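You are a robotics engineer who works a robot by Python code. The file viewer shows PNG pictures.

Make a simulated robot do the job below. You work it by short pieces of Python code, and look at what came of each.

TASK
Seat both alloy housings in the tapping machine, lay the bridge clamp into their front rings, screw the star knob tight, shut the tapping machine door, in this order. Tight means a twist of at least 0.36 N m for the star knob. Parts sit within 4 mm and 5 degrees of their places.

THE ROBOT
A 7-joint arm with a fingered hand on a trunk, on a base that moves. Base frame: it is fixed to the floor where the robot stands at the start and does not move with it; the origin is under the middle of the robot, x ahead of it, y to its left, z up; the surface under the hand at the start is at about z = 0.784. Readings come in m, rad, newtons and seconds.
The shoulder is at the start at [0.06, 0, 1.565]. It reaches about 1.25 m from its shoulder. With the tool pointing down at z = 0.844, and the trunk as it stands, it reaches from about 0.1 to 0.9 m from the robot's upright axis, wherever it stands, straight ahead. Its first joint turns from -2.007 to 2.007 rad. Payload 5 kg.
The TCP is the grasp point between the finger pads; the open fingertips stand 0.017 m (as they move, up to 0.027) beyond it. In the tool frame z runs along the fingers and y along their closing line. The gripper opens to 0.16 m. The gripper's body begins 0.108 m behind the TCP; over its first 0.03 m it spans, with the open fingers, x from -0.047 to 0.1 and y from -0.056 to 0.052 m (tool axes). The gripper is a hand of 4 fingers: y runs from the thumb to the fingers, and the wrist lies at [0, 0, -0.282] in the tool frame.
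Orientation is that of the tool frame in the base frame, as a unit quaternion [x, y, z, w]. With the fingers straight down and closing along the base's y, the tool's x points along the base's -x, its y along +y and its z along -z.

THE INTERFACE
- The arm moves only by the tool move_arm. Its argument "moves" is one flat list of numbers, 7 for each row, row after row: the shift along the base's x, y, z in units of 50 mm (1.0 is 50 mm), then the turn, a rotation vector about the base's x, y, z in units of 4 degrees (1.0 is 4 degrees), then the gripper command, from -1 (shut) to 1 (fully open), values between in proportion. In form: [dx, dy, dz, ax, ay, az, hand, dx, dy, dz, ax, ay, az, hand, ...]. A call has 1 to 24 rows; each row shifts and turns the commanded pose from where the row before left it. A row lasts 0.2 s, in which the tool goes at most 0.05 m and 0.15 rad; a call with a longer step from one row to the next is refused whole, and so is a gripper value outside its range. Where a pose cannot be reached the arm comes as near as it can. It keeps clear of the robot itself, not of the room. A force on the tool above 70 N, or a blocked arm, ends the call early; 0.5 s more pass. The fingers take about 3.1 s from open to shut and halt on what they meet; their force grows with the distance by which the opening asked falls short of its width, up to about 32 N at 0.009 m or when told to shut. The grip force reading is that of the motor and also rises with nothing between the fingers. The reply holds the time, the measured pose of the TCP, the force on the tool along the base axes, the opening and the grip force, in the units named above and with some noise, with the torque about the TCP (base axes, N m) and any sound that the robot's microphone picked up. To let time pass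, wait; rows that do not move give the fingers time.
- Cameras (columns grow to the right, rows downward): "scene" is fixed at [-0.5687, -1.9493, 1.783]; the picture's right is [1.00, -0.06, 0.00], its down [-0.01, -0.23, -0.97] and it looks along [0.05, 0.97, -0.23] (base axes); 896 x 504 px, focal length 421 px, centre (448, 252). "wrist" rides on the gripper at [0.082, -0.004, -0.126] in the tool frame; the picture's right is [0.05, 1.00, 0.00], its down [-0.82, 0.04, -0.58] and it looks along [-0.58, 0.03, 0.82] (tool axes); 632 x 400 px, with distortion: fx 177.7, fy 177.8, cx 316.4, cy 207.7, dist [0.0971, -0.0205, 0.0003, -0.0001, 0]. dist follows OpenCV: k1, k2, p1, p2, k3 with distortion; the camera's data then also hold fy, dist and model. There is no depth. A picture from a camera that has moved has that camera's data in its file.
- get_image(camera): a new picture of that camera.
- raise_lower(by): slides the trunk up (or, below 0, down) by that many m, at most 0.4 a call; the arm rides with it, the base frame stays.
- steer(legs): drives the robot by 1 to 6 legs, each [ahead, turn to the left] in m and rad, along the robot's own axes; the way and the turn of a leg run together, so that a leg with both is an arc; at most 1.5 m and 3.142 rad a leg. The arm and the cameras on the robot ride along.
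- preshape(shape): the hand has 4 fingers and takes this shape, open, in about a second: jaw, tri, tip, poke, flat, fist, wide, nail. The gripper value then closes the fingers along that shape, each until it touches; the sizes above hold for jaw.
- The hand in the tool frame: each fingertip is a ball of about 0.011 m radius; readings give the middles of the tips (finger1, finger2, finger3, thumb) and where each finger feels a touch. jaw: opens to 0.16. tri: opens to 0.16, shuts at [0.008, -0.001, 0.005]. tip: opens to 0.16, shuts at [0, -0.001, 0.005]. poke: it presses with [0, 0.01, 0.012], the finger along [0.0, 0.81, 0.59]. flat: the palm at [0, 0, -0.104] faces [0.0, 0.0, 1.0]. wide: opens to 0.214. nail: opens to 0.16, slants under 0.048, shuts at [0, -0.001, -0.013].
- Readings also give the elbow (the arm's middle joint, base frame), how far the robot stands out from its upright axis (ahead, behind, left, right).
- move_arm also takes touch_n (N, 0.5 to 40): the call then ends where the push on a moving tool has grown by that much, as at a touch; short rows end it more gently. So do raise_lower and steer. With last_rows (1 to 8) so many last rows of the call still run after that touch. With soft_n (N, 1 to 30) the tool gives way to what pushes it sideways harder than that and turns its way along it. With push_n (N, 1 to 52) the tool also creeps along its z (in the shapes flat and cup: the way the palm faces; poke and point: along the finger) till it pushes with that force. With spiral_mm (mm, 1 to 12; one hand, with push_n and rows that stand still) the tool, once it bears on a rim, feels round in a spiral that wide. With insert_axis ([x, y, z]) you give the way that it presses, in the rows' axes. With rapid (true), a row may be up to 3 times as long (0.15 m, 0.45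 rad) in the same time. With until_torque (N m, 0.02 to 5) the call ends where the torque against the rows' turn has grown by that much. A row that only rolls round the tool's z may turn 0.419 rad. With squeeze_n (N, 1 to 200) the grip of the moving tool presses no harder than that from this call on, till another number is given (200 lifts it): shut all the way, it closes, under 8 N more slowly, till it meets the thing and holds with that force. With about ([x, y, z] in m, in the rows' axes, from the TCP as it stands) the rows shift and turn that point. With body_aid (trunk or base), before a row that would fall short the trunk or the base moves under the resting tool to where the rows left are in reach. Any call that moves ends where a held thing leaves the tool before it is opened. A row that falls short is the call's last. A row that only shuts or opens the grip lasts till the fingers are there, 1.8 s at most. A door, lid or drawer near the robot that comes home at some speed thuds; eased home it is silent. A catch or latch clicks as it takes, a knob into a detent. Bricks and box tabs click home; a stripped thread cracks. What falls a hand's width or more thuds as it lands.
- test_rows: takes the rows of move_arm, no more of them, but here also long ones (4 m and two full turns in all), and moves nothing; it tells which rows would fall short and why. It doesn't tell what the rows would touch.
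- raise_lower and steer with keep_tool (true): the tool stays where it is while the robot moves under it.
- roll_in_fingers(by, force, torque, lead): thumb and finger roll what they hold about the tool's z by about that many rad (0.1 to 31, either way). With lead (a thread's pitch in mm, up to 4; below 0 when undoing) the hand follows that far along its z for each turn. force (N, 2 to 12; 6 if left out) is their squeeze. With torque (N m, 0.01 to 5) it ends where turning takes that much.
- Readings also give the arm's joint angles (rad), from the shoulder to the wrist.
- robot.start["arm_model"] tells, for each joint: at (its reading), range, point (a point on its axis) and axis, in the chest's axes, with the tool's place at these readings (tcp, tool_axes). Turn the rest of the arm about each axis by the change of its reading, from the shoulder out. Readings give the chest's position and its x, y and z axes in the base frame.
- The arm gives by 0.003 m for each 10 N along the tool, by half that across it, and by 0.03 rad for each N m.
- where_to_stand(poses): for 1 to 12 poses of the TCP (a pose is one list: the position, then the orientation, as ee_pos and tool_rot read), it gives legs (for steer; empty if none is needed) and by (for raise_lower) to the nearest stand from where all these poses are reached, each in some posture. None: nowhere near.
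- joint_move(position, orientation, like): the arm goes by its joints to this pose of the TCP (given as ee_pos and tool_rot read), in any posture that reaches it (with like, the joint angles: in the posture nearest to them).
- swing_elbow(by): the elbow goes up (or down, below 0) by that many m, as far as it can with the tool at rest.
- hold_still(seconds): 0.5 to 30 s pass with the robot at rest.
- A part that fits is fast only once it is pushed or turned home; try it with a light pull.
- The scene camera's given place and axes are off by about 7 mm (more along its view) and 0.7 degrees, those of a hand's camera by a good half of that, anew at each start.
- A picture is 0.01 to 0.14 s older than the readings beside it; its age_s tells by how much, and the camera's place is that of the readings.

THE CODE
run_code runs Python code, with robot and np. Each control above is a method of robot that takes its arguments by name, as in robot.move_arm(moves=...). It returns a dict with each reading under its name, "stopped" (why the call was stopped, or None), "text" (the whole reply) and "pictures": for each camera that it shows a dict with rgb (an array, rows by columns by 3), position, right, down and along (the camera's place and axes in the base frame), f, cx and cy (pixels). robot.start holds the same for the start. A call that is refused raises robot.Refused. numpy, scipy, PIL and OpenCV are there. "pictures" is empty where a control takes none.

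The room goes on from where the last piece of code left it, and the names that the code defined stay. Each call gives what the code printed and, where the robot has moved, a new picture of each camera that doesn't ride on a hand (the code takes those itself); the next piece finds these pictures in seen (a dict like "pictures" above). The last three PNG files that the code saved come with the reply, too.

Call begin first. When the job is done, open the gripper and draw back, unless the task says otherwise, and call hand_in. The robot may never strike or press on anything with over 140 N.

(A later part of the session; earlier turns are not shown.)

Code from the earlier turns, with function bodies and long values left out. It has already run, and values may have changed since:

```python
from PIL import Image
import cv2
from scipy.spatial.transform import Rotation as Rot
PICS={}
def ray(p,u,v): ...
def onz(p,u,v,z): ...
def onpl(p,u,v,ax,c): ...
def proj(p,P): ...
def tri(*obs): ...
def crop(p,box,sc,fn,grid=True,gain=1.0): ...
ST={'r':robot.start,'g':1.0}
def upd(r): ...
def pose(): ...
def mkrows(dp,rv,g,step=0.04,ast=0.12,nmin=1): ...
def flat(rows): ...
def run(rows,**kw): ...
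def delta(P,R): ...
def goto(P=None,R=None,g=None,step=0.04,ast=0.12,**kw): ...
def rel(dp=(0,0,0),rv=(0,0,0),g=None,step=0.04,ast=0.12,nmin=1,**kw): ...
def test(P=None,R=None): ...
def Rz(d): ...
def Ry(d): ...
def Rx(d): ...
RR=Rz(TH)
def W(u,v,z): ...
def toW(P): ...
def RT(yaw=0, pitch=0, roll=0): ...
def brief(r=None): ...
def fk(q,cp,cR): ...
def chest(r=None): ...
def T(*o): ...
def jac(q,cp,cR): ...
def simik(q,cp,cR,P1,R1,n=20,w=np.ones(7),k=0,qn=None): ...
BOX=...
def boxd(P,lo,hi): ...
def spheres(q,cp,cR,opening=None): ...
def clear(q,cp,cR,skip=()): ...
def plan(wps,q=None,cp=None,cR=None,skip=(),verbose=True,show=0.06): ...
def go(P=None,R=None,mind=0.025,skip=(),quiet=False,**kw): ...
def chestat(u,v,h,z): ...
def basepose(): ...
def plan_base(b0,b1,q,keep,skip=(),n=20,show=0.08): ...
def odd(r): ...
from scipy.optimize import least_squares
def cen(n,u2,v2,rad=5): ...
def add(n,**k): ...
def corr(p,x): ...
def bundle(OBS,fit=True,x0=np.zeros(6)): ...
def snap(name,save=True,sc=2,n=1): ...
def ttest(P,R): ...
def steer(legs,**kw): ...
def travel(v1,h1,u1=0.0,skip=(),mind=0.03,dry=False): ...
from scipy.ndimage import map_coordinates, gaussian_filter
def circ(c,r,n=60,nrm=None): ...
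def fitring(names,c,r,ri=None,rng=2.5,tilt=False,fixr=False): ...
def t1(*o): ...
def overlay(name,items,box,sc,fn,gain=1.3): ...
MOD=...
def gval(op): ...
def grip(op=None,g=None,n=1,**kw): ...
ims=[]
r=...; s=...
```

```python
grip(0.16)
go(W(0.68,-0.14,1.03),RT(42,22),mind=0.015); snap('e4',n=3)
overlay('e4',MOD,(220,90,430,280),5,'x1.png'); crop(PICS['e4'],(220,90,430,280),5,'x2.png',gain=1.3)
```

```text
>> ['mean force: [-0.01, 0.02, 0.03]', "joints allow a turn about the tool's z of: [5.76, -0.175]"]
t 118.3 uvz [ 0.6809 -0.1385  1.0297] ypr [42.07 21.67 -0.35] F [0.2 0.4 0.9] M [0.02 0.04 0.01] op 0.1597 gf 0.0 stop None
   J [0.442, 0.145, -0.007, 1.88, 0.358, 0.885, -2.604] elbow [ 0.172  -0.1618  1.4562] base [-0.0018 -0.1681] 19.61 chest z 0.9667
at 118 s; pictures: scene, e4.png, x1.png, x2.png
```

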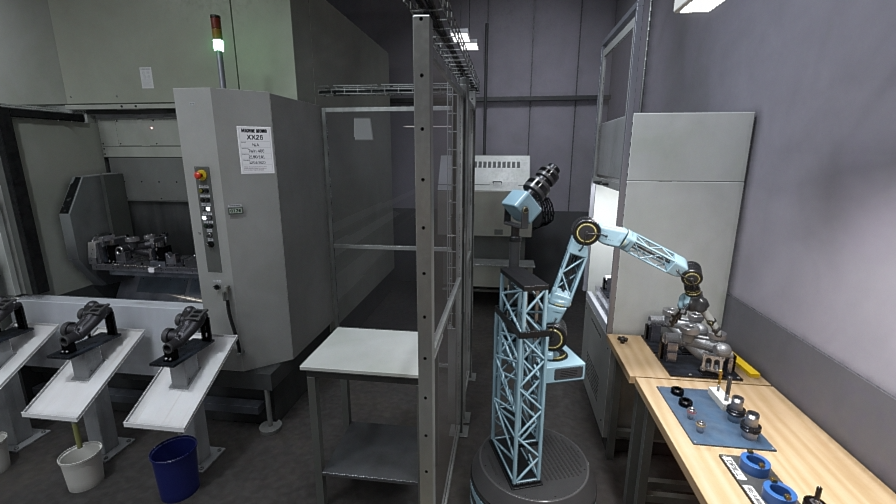

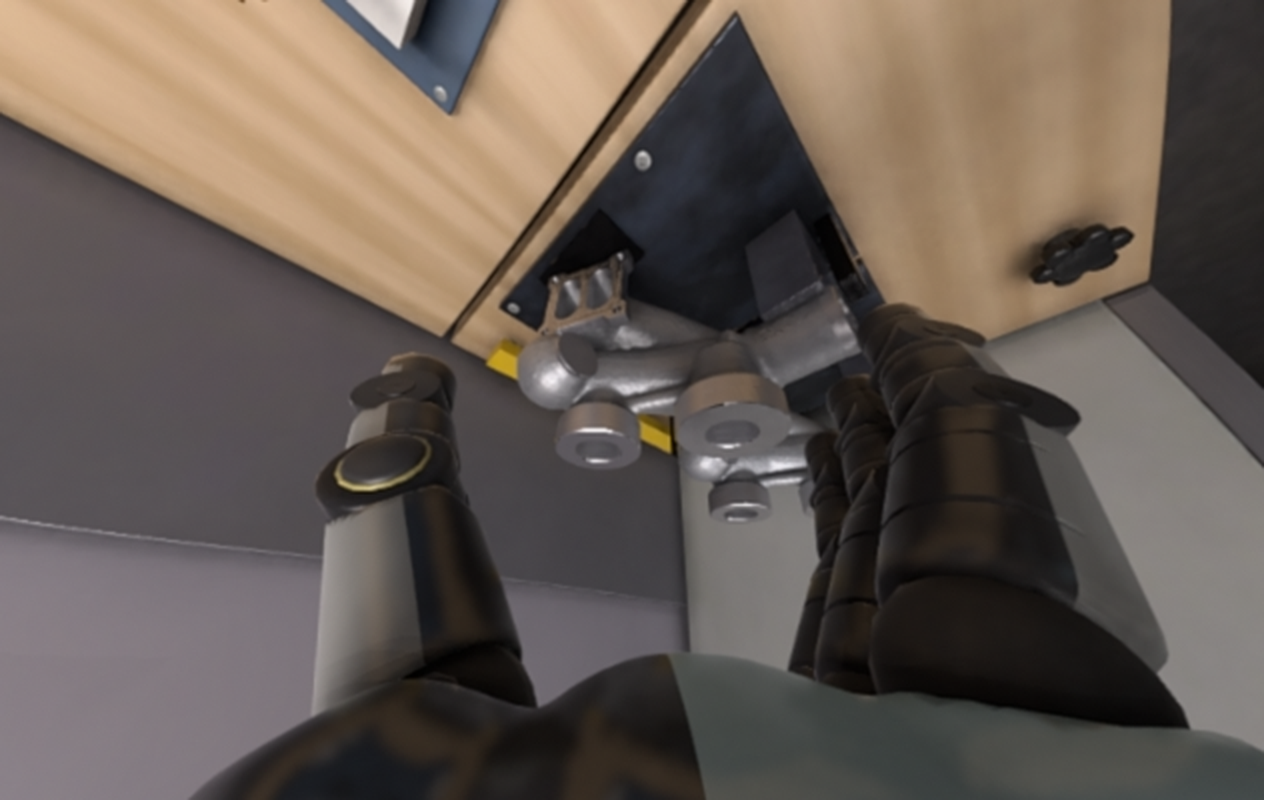

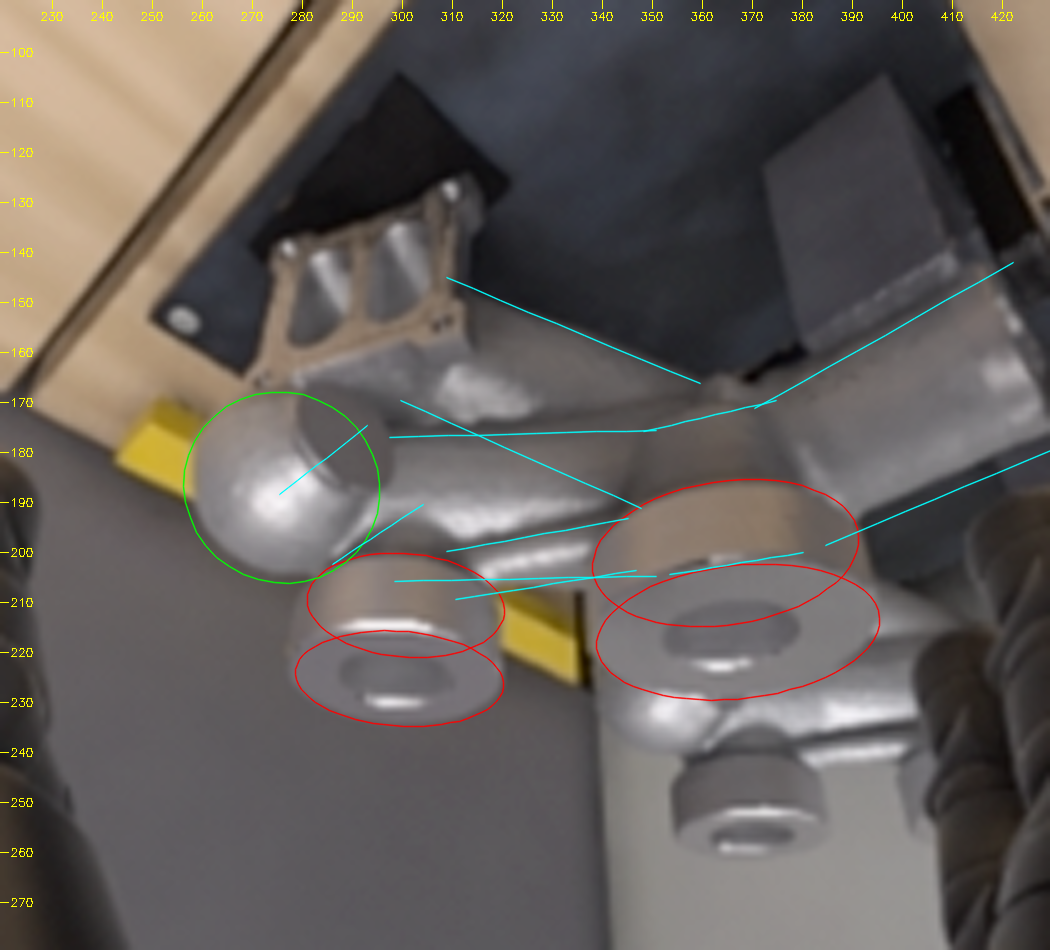

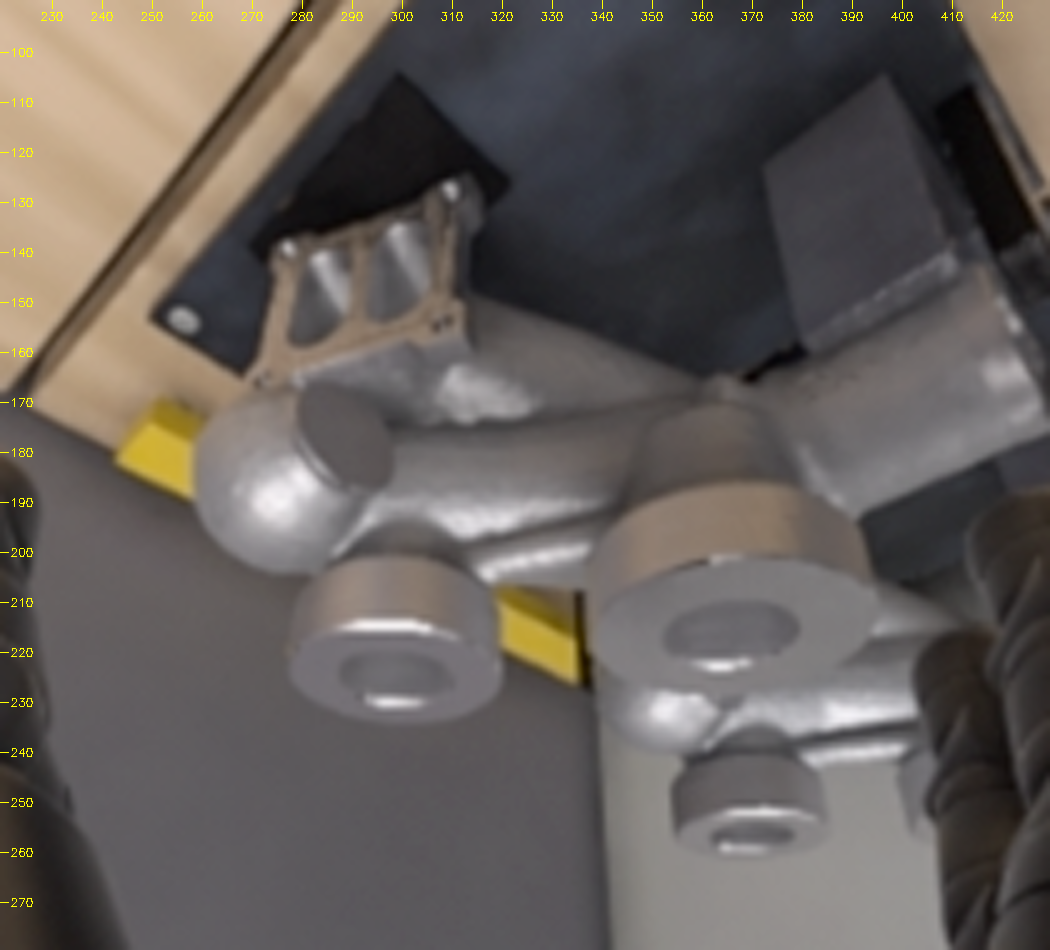

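```python
def fitcyl(obs,A,B,r):
    def res(x):
        a=W(A[0],x[0],x[1]); b=W(B[0],x[2],x[3]); out=[]
        for n,u,v in obs:
            o,d=ray(PICS[n],u,v); c=np.cross(d,b-a); out.append(abs((a-o)@c)/np.linalg.norm(c)-x[4])
        return np.array(out)
    s=least_squares(res,[A[1],A[2],B[1],B[2],r]); print(s.x,np.round(s.fun*1000,1)); return s.x
obs=[('e4',305,175),('e4',320,173.5),('e4',340,170.5),('e4',322,207.5),('e4',335,207),('e3',322,165),('e3',335,179),('e3',350,196),('e1',325,207),('e1',335,199),('e1',343,191),('e1',290,194),('e1',300,184),('e1',311,173),('e2',305,176),('e2',320,184),('e2',345,196),('e2',312,222),('e2',327,230),('a3',245,138),('a3',268,112)]
x=fitcyl(obs,[.745,.005,.903],[.82,-.065,.905],.03)
obs=[('e4',318,151),('e4',335,157),('e4',355,163),('e2',326,170),('e2',338,184),('e2',346,193),('e1',299,170),('e1',308,164)]
def res(x):
    a=W(.745,0.005,x[0]); b=W(.79,x[1],x[2]); out=[]
    for n,u,v in obs:
        o,d=ray(PICS[n],u,v); c=np.cross(d,b-a); out.append(abs((a-o)@c)/np.linalg.norm(c)-0.026)
    return np.array(out)
s_=least_squares(res,[.9,-.08,.845]); print(s_.x,np.round(s_.fun*1000,1))
print('flange',t1(('e4',310,127.5),('e2',321,143)),t1(('e4',277.5,139),('e2',285,132)),t1(('e4',308,154),('e2',322,156)))
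print('cap',t1(('e4',289,176),('e1',276,194)))
rf2=fitring(['e1','a2','a3','a4','e4','e2'],[0.7164,0.223,0.979],0.042,0.02)
rb2=fitring(['a2','a3','a4','e4','e2'],[0.8162,0.171,0.979],0.036,0.02)
print('wall',[toW(onz(PICS[n],u/2,v/2,0.786)) for n,u,v in [('a4',880,0),('a4',826,148),('a4',738,438),('a3',740,393),('e1',1015,147),('e2',800,519),('e2',520,540)]])
```

```text
[ 0.0059  0.8989 -0.0627  0.9086  0.0327] [ 1.2  1.5  3.7 -1.2  0.   0.1 -0.5 -2.4 -1.   1.1  0.7 -1.9 -2.4 -3.  -1.7 -0.5  3.7  2.4  4.1 -4.  -0.1]
[ 0.861  -0.0679  0.8504] [ 0.4 -1.6 -2.2  2.   4.   5.7 -1.9 -0.1]
flange (array([ 0.7563, -0.0966,  0.8038]), array([0.0007, 0.0007])) (array([ 0.8229, -0.125 ,  0.8031]), array([0.0013, 0.0013])) (array([ 0.7564, -0.0969,  0.8777]), array([0.0007, 0.0007]))
cap (array([ 0.7947, -0.106 ,  0.9092]), array([0.0009, 0.0009]))
ring [0.7162 0.2215 0.9794] r [0.0427 0.0198] tilt [0. 0.] n 442 med res 0.34
ring [0.8164 0.1701 0.9771] r [0.0369 0.02  ] tilt [-0.  0.] n 422 med res 0.35
wall [array([0.4993, 0.3152, 0.786 ]), array([0.6016, 0.3084, 0.786 ]), array([1.0136, 0.31  , 0.786 ]), array([1.0152, 0.3131, 0.786 ]), array([0.5873, 0.3136, 0.786 ]), array([0.5396, 0.3129, 0.786 ]), array([1.0105, 0.3123, 0.786 ])]
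at 118 s; pictures: none, as the robot has not moved
```

```python
G=np.stack(np.meshgrid(np.arange(.6,.91,.004),np.arange(-.15,.07,.004),np.arange(.79,.99,.004),indexing='ij'),-1).reshape(-1,3)
def cyl(A,B,r,cap=False):
    A=np.array(A);B=np.array(B); t=(G-A)@(B-A)/((B-A)@(B-A)); d=np.linalg.norm(G-A-np.clip(t,0,1)[:,None]*(B-A),axis=1)
    return (d<r)&(cap|((t>=0)&(t<=1)))
parts=[cyl([.618,.0235,.902],[.70,.0235,.902],.028),cyl([.70,.0235,.902],[.745,.006,.9],.031,True),cyl([.745,.006,.9],[.82,-.063,.908],.032,True),cyl([.8265,-.108,.915],[.8266,-.108,.915],.031,True),
 cyl([.7164,-.0047,.951],[.7164,-.0047,.979],.042)&~cyl([.7164,-.0047,.951],[.7164,-.0047,.979],.02),cyl([.8162,-.0566,.951],[.8162,-.0566,.979],.036)&~cyl([.8162,-.0566,.951],[.8162,-.0566,.979],.02),
 cyl([.7164,-.0047,.92],[.7164,-.0047,.951],.027),cyl([.8162,-.0566,.92],[.8162,-.0566,.951],.022),cyl([.83,-.058,.872],[.895,-.058,.872],.019),cyl([.745,0,.87],[.795,-.085,.845],.03,True),cyl([.79,-.11,.842],[.795,-.098,.842],.045)]
m=np.any(parts,0); print('com',G[m].mean(0),'vol',m.sum()*.004**3)
del BOX['h1']
YG=-42.5
GP1=np.array([0.781,-0.027,0.905])
go(W(0.72,-0.08,1.07),RT(0,0),quiet=True)
go(W(GP1[0],GP1[1],1.03),RT(YG))
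grip(0.11,n=2)
go(W(GP1[0],GP1[1],1.0),RT(YG)); snap('g0')
```

```text
com [ 0.7635 -0.0329  0.8995] vol 0.00161184
t 122.0 uvz [ 0.7816 -0.0271  1.0302] ypr [-42.7    0.36   0.31] F [ 0.2 -0.6  0.4] M [-0.   -0.05  0.03] op 0.1597 gf 0.0 stop None
   J [0.037, 0.504, -0.211, 1.326, 0.105, 1.316, -0.73] elbow [ 0.3257 -0.0764  1.3852] base [-0.0018 -0.1681] 19.61 chest z 0.9667
   >> ['mean force: [0.01, -0.06, -0.02]', "joints allow a turn about the tool's z of: [4.014, -2.443]"]
t 124.7 uvz [ 0.7806 -0.0275  1.0017] ypr [-42.44  -0.41   0.05] F [-0.4 -0.9  1. ] M [ 0.04 -0.01 -0.02] op 0.108 gf 0.1 stop None
   J [0.045, 0.52, -0.204, 1.367, 0.113, 1.269, -0.742] elbow [ 0.3323 -0.071   1.3791] base [-0.0018 -0.1681] 19.61 chest z 0.9667
at 125 s; pictures: scene, g0.png
```

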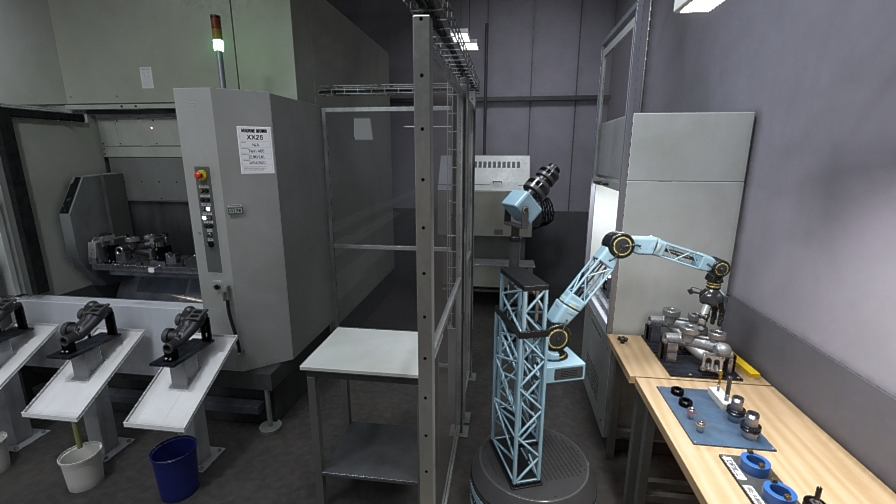

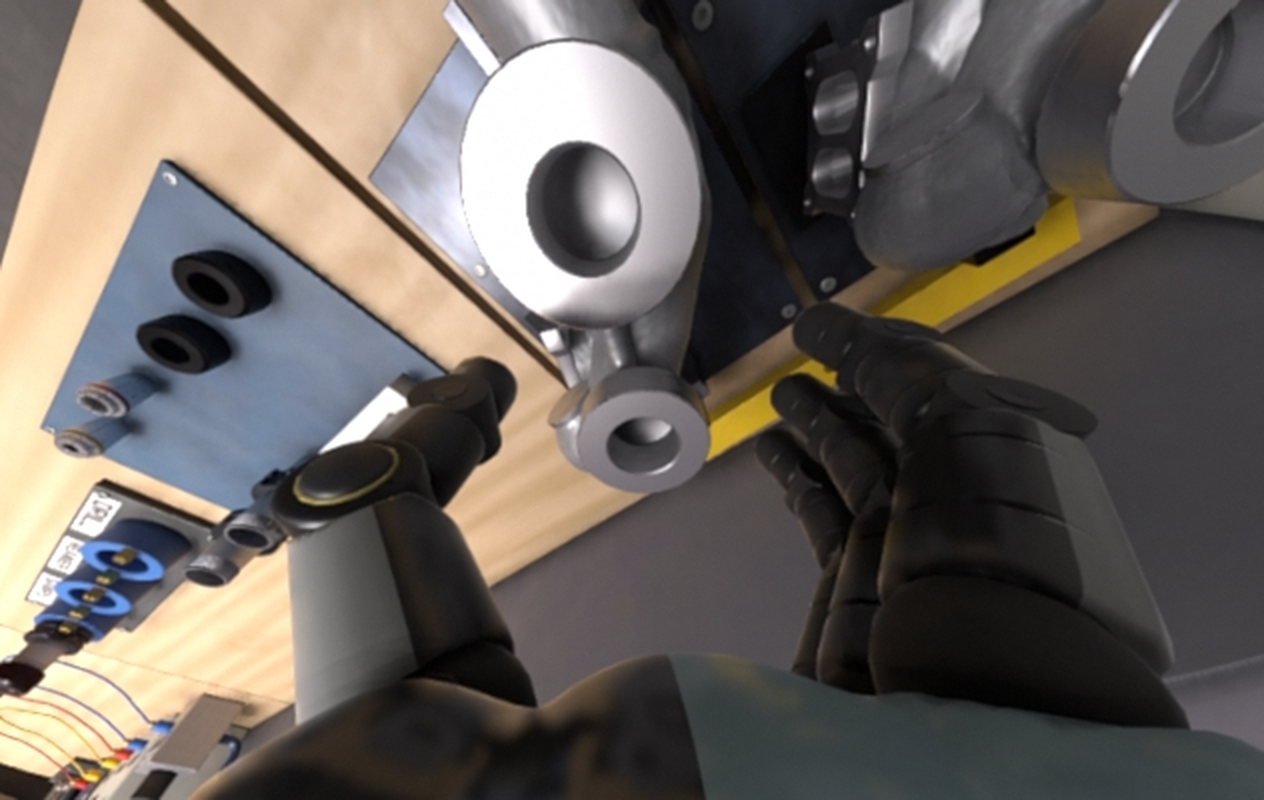

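```python
r=go(W(*GP1),RT(YG),touch_n=4,step=0.01,skip=('h2',)); odd(r); snap('g1',n=2);
```

```text
t 129.0 uvz [ 0.7807 -0.0283  0.9031] ypr [-42.55   0.1   -0.2 ] F [0.4 0.3 0. ] M [0.02 0.05 0.  ] op 0.108 gf 0.0 stop None
   J [0.047, 0.579, -0.19, 1.487, 0.115, 1.089, -0.745] elbow [ 0.3564 -0.0664  1.3621] base [-0.0018 -0.1681] 19.61 chest z 0.9667
   >> ["joints allow a turn about the tool's z of: [4.014, -2.443]"]
at 129 s; pictures: scene, g1.png
```

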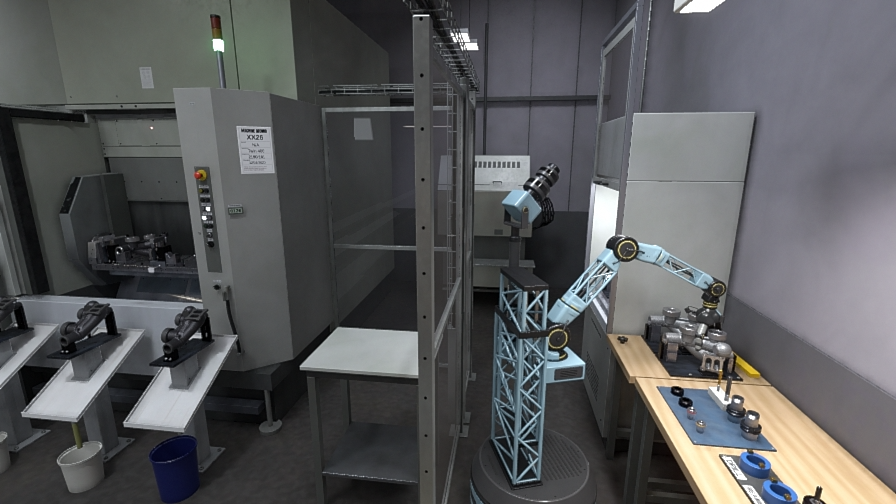

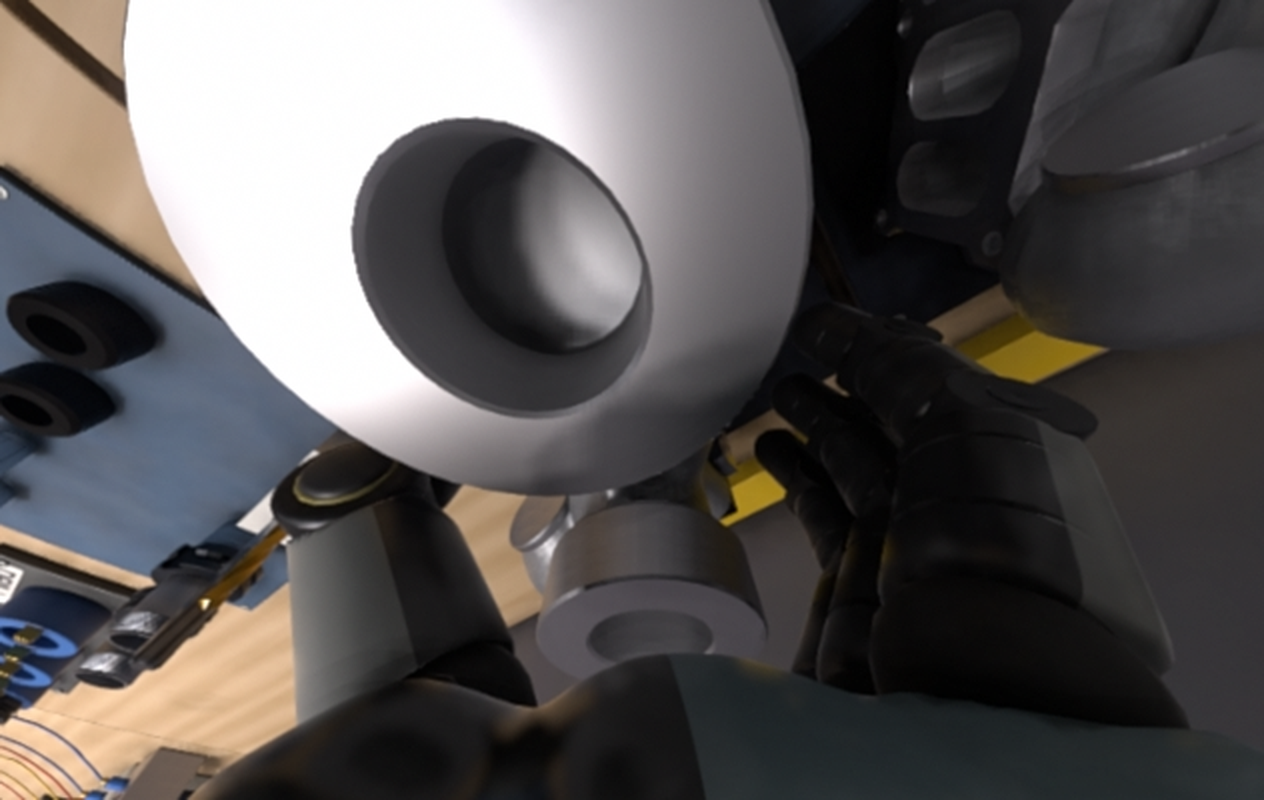

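```python
overlay('g1',[('c',[.7164,-.0047,.979],.042),('c',[.7164,-.0047,.979],.02),('c',[.8162,-.0566,.979],.036),('c',[.8162,-.0566,.979],.02)],(0,0,632,400),2,'x1.png')
for op in (0.085,0.075,0.068,0.062):
    r=grip(op,n=2); print(r['opening'],r['gripper_force'],toW(r['ft_force']),r['fingertips'])
```

```text
>> ['mean force: [-0.14, 0.23, 0.08]', "joints allow a turn about the tool's z of: [4.014, -2.443]"]
0.0838 0.0 [ 0.4903  0.098  -0.3   ] [[0.03, 0.053, 0.0074], [-0.0003, 0.0535, 0.0073], [-0.0305, 0.0524, 0.0066], [-0.0007, -0.0534, 0.0041]]
   >> ['mean force: [-0.13, -0.24, 0.06]', "joints allow a turn about the tool's z of: [4.014, -2.443]"]
0.0747 0.1 [-1.1178  0.4905  0.4   ] [[0.0303, 0.0484, 0.0053], [-0.0002, 0.0487, 0.0055], [-0.0296, 0.0473, 0.0059], [-0.0005, -0.0495, 0.0036]]
   >> ['mean force: [-0.15, -0.14, 0.01]', "joints allow a turn about the tool's z of: [4.014, -2.443]"]
0.0677 0.1 [0.3924 1.0982 0.2   ] [[0.0303, 0.0444, 0.0061], [0.0001, 0.0447, 0.0073], [-0.0302, 0.045, 0.0061], [-0.0004, -0.0454, 0.0033]]
   >> ['mean force: [0.05, 0.15, 0.07]', "joints allow a turn about the tool's z of: [4.014, -2.443]"]
0.0614 0.0 [ 0.8041  0.0587 -0.2   ] [[0.0295, 0.0414, 0.0072], [-0.0004, 0.042, 0.0068], [-0.0303, 0.0418, 0.0075], [0.0, -0.0442, 0.0038]]
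at 134 s; pictures: scene, x1.png
```

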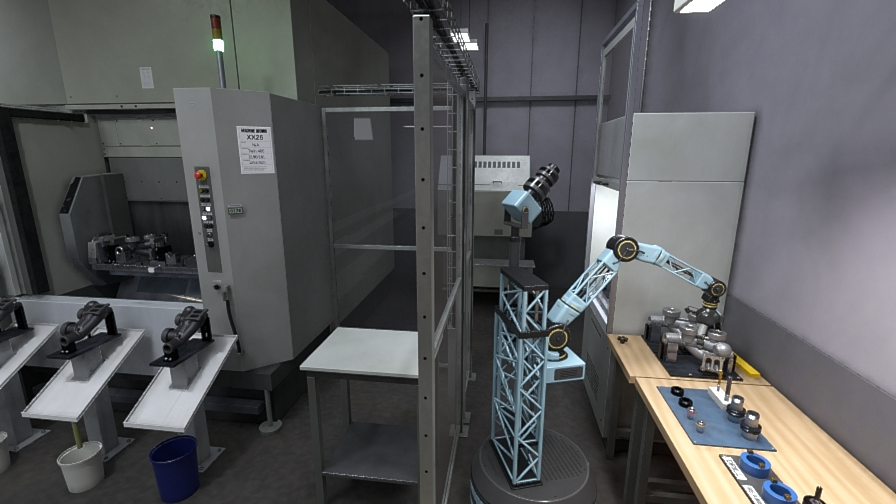

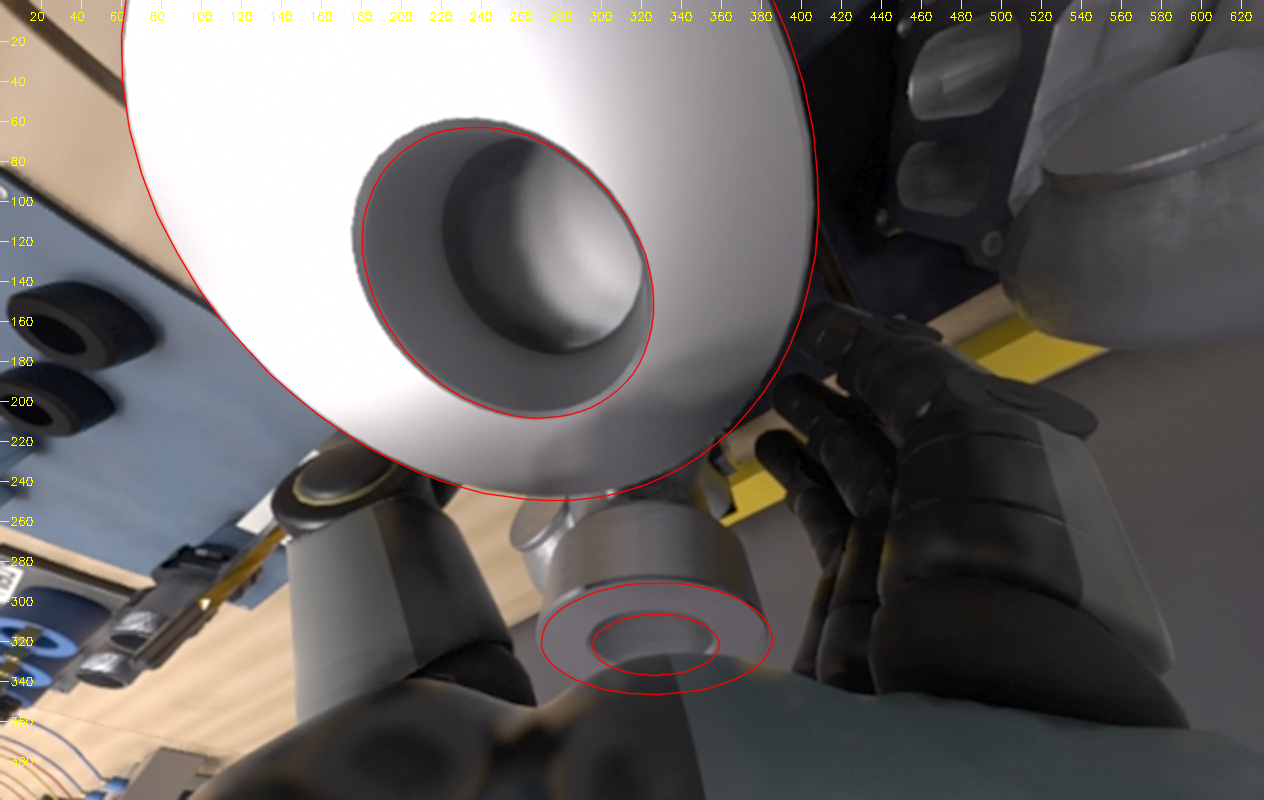

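```python
for op in (0.057,0.052,0.047):
    r=grip(op,n=2); print(r['opening'],r['gripper_force'],toW(r['ft_force']),r['fingertips'])
    if r['gripper_force']>8: break
```

```text
>> ['mean force: [-0.13, 0.01, 0.01]', "joints allow a turn about the tool's z of: [4.014, -2.443]"]
0.0565 0.0 [ 0.1177 -0.0785 -0.2   ] [[0.0302, 0.0388, 0.0057], [-0.0002, 0.0391, 0.006], [-0.0299, 0.0388, 0.0062], [0.0003, -0.041, 0.0044]]
   >> ['mean force: [-0.41, -0.14, 0.28]', 'touch: [[0.0308, 0.0279, 0.0054], [-0.0003, 0.0273, 0.0056], [-0.0299, 0.0256, 0.0062], [0.0019, -0.028, 0.0052]]', "joints allow a turn about the tool's z of: [4.014, -2.443]"]
0.052 2.9 [ 0.2353 -0.1569  0.7   ] [[0.0296, 0.0378, 0.0062], [0.0003, 0.0374, 0.0062], [-0.0301, 0.0353, 0.0062], [-0.0003, -0.0398, 0.0038]]
   >> ['mean force: [-0.5, -0.76, -0.04]', 'touch: [[0.0311, 0.0277, 0.0056], [-0.0005, 0.0289, 0.0051], [-0.0289, 0.0254, 0.0059], [0.0017, -0.0274, 0.0038]]', "joints allow a turn about the tool's z of: [4.014, -2.443]"]
0.0512 14.7 [-0.4712 -2.7455 -0.4   ] [[0.0297, 0.0367, 0.0064], [0.0002, 0.0358, 0.0057], [-0.03, 0.0346, 0.0058], [-0.0002, -0.0384, 0.0033]]
at 137 s; pictures: scene
```

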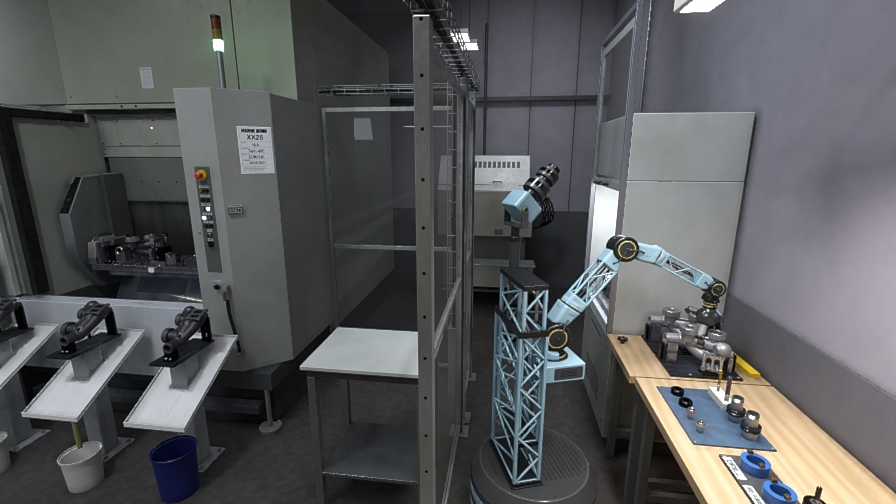

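```python
grip(0.064,n=2)
r=rel((0,0,-0.005),touch_n=3,step=0.0025); brief(); odd(r)
snap('g1',n=2,save=False)
grip(0.05,n=2); r=grip(g=-1,n=3); brief(); print(r['fingertips'])
snap('g2',n=2);
```

```text
>> ['mean force: [-0.4, -1.3, -0.83]', "joints allow a turn about the tool's z of: [4.014, -2.443]"]
t 139.3 uvz [ 0.7823 -0.0259  0.8984] ypr [-42.45   0.    -0.26] F [ 0.5 -0.   0.4] M [-0.04  0.02  0.  ] op 0.0644 gf 0.0 stop None
   J [0.047, 0.585, -0.188, 1.489, 0.115, 1.082, -0.745] elbow [ 0.3569 -0.0671  1.3598] base [-0.0018 -0.1681] 19.61 chest z 0.9667
   >> ["joints allow a turn about the tool's z of: [4.014, -2.443]"]
   >> ['mean force: [-0.85, -0.66, -0.12]', 'touch: [[0.0314, 0.028, 0.0059], [0.0003, 0.0267, 0.0053], [-0.0284, 0.0245, 0.0066], [0.0019, -0.0289, 0.0043]]', "joints allow a turn about the tool's z of: [4.014, -2.443]"]
   >> ['mean force: [-1.35, -1.37, -0.08]', 'touch: [[0.0307, 0.028, 0.0063], [0.0003, 0.0268, 0.0062], [-0.0294, 0.024, 0.0051], [0.0021, -0.0292, 0.0042]]', "joints allow a turn about the tool's z of: [4.014, -2.443]"]
t 141.8 uvz [ 0.7824 -0.0263  0.8987] ypr [-42.55   0.05  -0.1 ] F [-0.6 -2.1  0.1] M [-0.02 -0.02  0.  ] op 0.0495 gf 32.5 stop None
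   J [0.047, 0.583, -0.188, 1.489, 0.115, 1.082, -0.744] elbow [ 0.3569 -0.0671  1.3598] base [-0.0018 -0.1681] 19.61 chest z 0.9667
[[0.0297, 0.0351, 0.0066], [-0.0004, 0.0353, 0.0066], [-0.0294, 0.0318, 0.0058], [0.0002, -0.038, 0.0044]]
at 142 s; pictures: scene, g2.png
```

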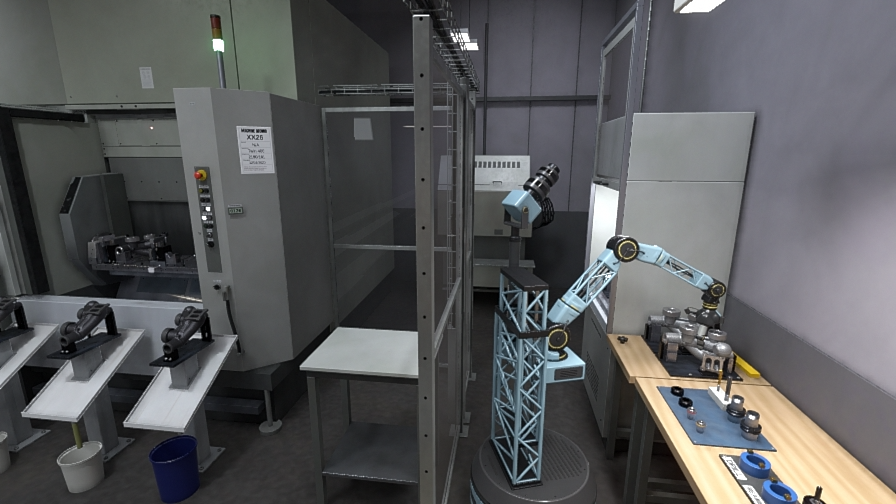

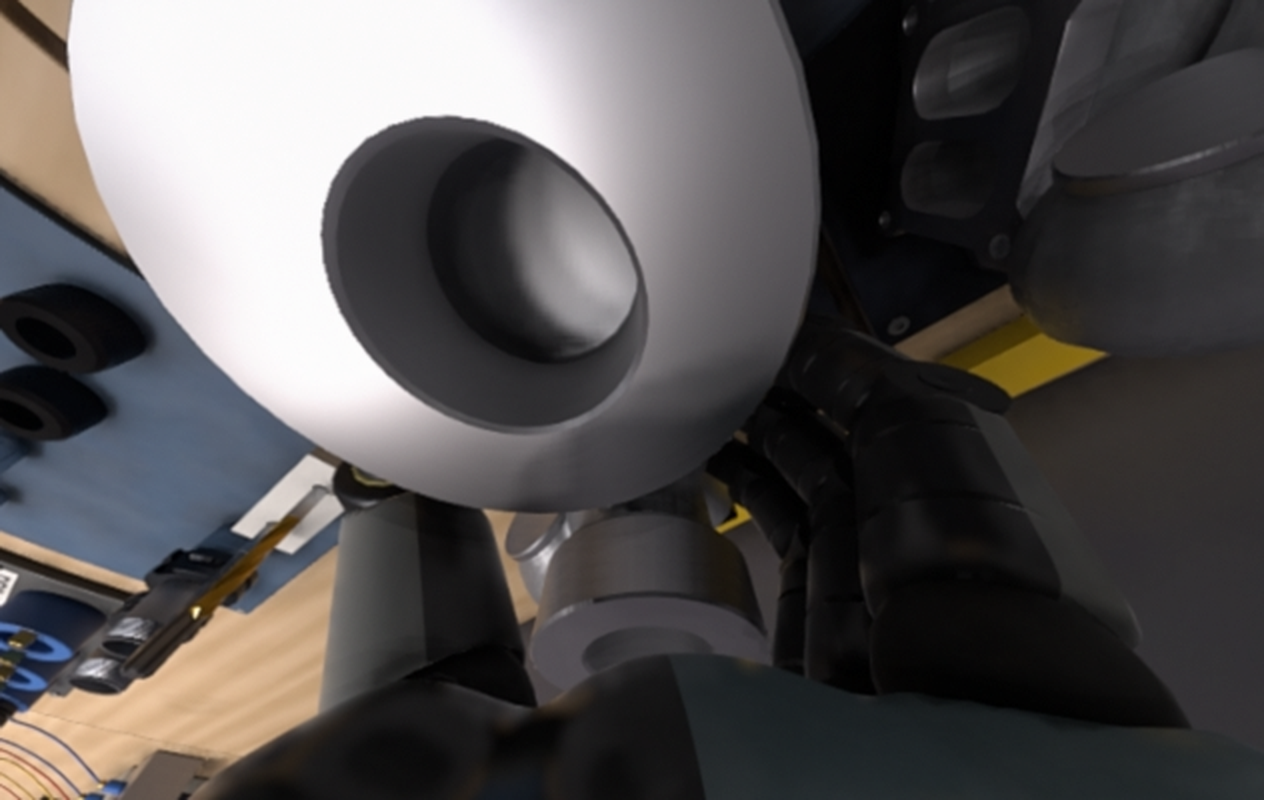

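```python
def hold(s=0.6):
    r=upd(robot.hold_still(seconds=s)); return r
def meanF(r=None):
    r=r or ST['r']; return toW(r['mean force']) if 'mean force' in r else toW(r['ft_force'])
def avgpose(n=4):
    Ps=[];Qs=[]
    for i in range(n):
        r=hold(0.5); Ps.append(r['ee_pos']); Qs.append(r['tool_rot'])
    return np.mean(Ps,0),Rot.from_quat(Qs).mean()
GR1=avgpose(3); print(toW(GR1[0]))
r=rel((0,0,0.012),step=0.002); brief(); odd(r)
r=hold(1); print(meanF(),toW(r['moment']))
snap('g3',n=2)
def cmp(a,b,fn='x1.png'):
    A=PICS[a]['rgb'].mean(2); B=PICS[b]['rgb'].mean(2)
    im=np.dstack([A,B,B]); im=(255*(im/255)**0.7).astype(np.uint8); Image.fromarray(im).resize((1264,800),Image.LANCZOS).save(fn)
cmp('g2','g3')
```

```text
[ 0.7824 -0.0263  0.8987]
t 145.5 uvz [ 0.7797 -0.0258  0.9089] ypr [-42.45   0.2    0.36] F [ -0.6   0.1 -15.3] M [ 0.04 -0.2  -0.01] op 0.0488 gf 31.5 stop None
   J [0.047, 0.569, -0.188, 1.489, 0.115, 1.089, -0.744] elbow [ 0.3509 -0.0668  1.3669] base [-0.0018 -0.1681] 19.61 chest z 0.9662
   >> ['touch: [[0.0311, 0.0277, 0.0074], [-0.0002, 0.0268, 0.0059], [-0.029, 0.0237, 0.0061], [0.0016, -0.0296, 0.0039]]', "joints allow a turn about the tool's z of: [4.014, -2.443]"]
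[ -0.2471   0.3178 -14.42  ] [ 0.0255 -0.1785 -0.01  ]
at 147 s; pictures: scene, g3.png, x1.png
```

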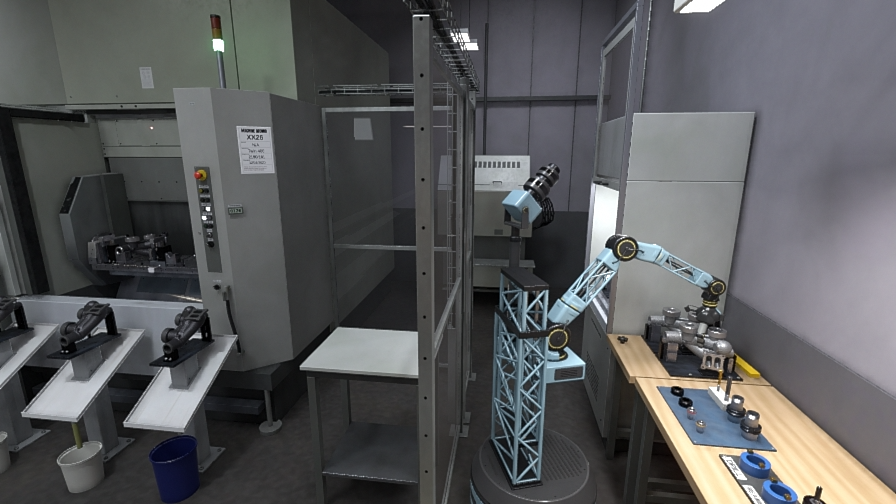

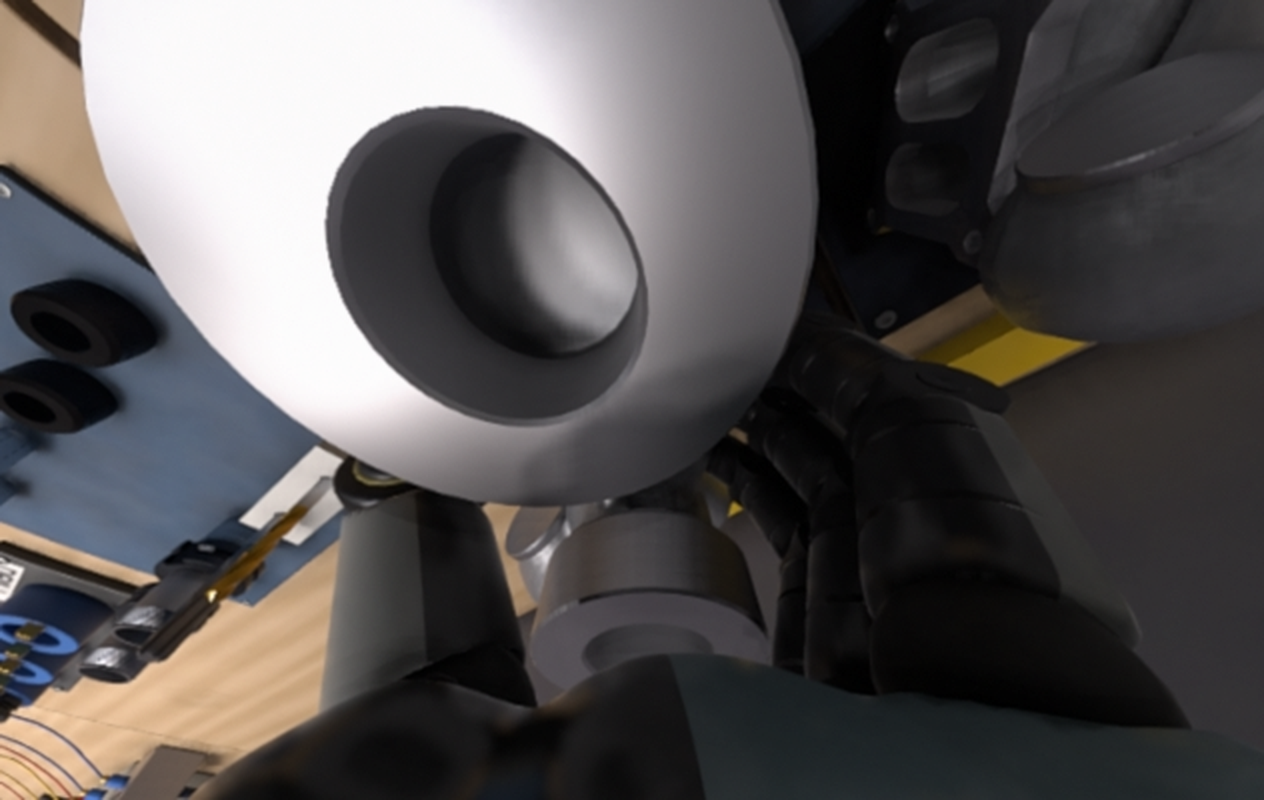

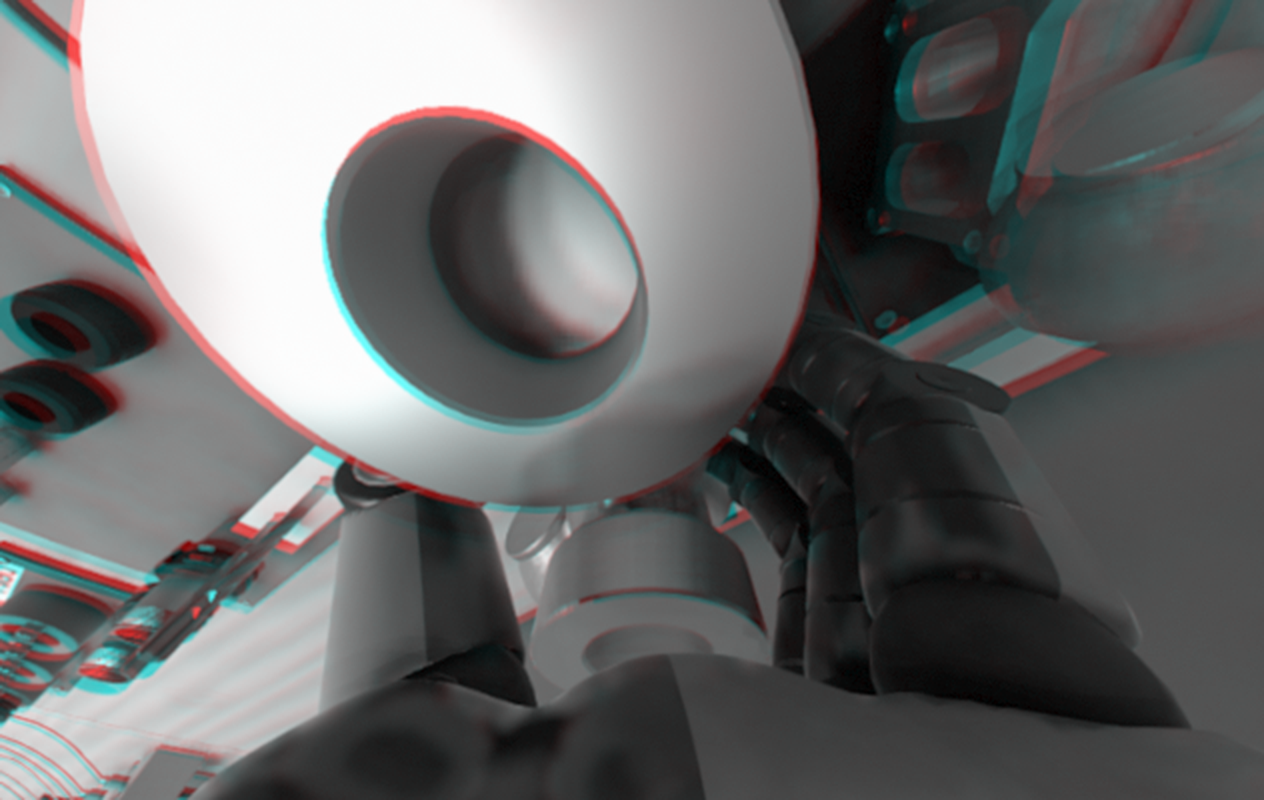

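```python
RF=np.array([.7164,-.0047,.979]); RB=np.array([.8162,-.0566,.979]); HC=np.array([.775,-.028,.90])
def hpts(n=90):
    L=[]
    for c,r in ((RF,.042),(RF,.0203),(RB,.036),(RB,.0202)): L.append(toW(circ(c,r,n))-HC)
    return L
HP=hpts()
def track(name,t0,r0=np.zeros(3),rngs=(7,4,2,1.5),show=None,mask=None):
    # pose of the housing: room point = Rot(r)*(p-HC)+t
    p=PICS[name]; g=gaussian_filter(p['rgb'].astype(float)**0.7*255**0.3,(0.7,0.7,0)); x=np.r_[t0,r0]
    def pr(x): R=Rot.from_rotvec(x[3:]); return [proj(p,RR.apply(R.apply(L)+x[:3])) for L in HP]
    for rg in rngs:
        D=[]
        for k,uv in enumerate(pr(x)):
            t=np.roll(uv,-1,0)-np.roll(uv,1,0); nn=np.c_[t[:,1],-t[:,0]]; nn/=np.linalg.norm(nn,axis=1)[:,None]; s=np.arange(-rg-.5,rg+.51,0.1)
            for i in range(len(uv)):
                if not(8<uv[i,0]<623 and 8<uv[i,1]<322): continue
                q=uv[i]+s[:,None]*nn[i]; f=np.stack([map_coordinates(g[...,ch],[q[:,1],q[:,0]],order=1) for ch in range(3)],1)
                gr=np.linalg.norm(f[10:]-f[:-10],axis=1); j=gr.argmax()
                if gr[j]>7 and 0<j<len(gr)-1: D.append((k,i,q[j+5],nn[i]))
        def res(x):
            C=pr(x); return np.r_[[(C[k][i]-q)@nn for k,i,q,nn in D],(x[3:]-r0)*5]
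        s=least_squares(res,x,loss='cauchy',f_scale=0.5,x_scale=[1e-3]*3+[1e-2]*3); x=s.x
    if show:
        im=cv2.resize(p['rgb'],None,fx=2,fy=2,interpolation=cv2.INTER_CUBIC)
        for uv in pr(x): cv2.polylines(im,[np.round(np.clip((uv+.5)*2,-5000,5000)).astype(np.int32)],True,(255,0,0),1,cv2.LINE_AA)
        Image.fromarray(im).save(show)
    print(name,'housing at',x[:3],'rot deg',np.round(np.degrees(x[3:]),2),'n',len(D),'res',np.round(np.median(np.abs(s.fun)),2)); return x
def inhand(name,x):
    P,R=PICS[name]['ee']; Rw=RR.inv()*R
    return Rw.inv().apply(x[:3]-toW(P)),Rw.inv()*Rot.from_rotvec(x[3:])
def predict(name,ih):
    P,R=PICS[name]['ee']; Rw=RR.inv()*R
    return toW(P)+Rw.apply(ih[0]),(Rw*ih[1]).as_rotvec()
xs=track('g2',HC); IH0=inhand('g2',xs)
x=track('g3',*predict('g3',IH0)); IH=inhand('g3',x)
print('slip',IH[0]-IH0[0],np.degrees((IH[1]*IH0[1].inv()).as_rotvec()))
r=rel((0,0,0.05),step=0.008); r=rel((0,0,0.08),step=0.015); brief(); odd(r)
snap('g4',save=False); x=track('g4',*predict('g4',IH),show='x1.png'); IH=inhand('g4',x)
print('slip',IH[0]-IH0[0],np.degrees((IH[1]*IH0[1].inv()).as_rotvec()))
```

```text
g2 housing at [ 0.7744 -0.0281  0.8996] rot deg [-0.51  0.88 -0.56] n 173 res 0.34
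g3 housing at [ 0.7744 -0.029   0.9098] rot deg [-0.6   0.01 -0.49] n 178 res 0.26
slip [-0.0029  0.0007 -0.0001] [-0.0597 -0.551   0.0244]
t 150.0 uvz [ 0.7798 -0.0268  1.0397] ypr [-42.55  -0.05   0.1 ] F [  0.6  -0.5 -14.8] M [ 0.05 -0.16  0.01] op 0.0487 gf 32.1 stop None
   J [0.033, 0.499, -0.22, 1.312, 0.108, 1.339, -0.737] elbow [ 0.3233 -0.0758  1.3836] base [-0.0018 -0.1681] 19.61 chest z 0.9659
   >> ['touch: [[0.0311, 0.0279, 0.0071], [0.0003, 0.0271, 0.0059], [-0.0294, 0.024, 0.0062], [0.002, -0.0288, 0.0044]]', "joints allow a turn about the tool's z of: [4.014, -2.443]"]
g4 housing at [ 0.7741 -0.0293  1.0387] rot deg [-0.79  0.   -0.57] n 183 res 0.28
slip [-0.0022  0.0011  0.0019] [-0.1807 -0.9469 -0.0012]
at 150 s; pictures: scene, x1.png
```

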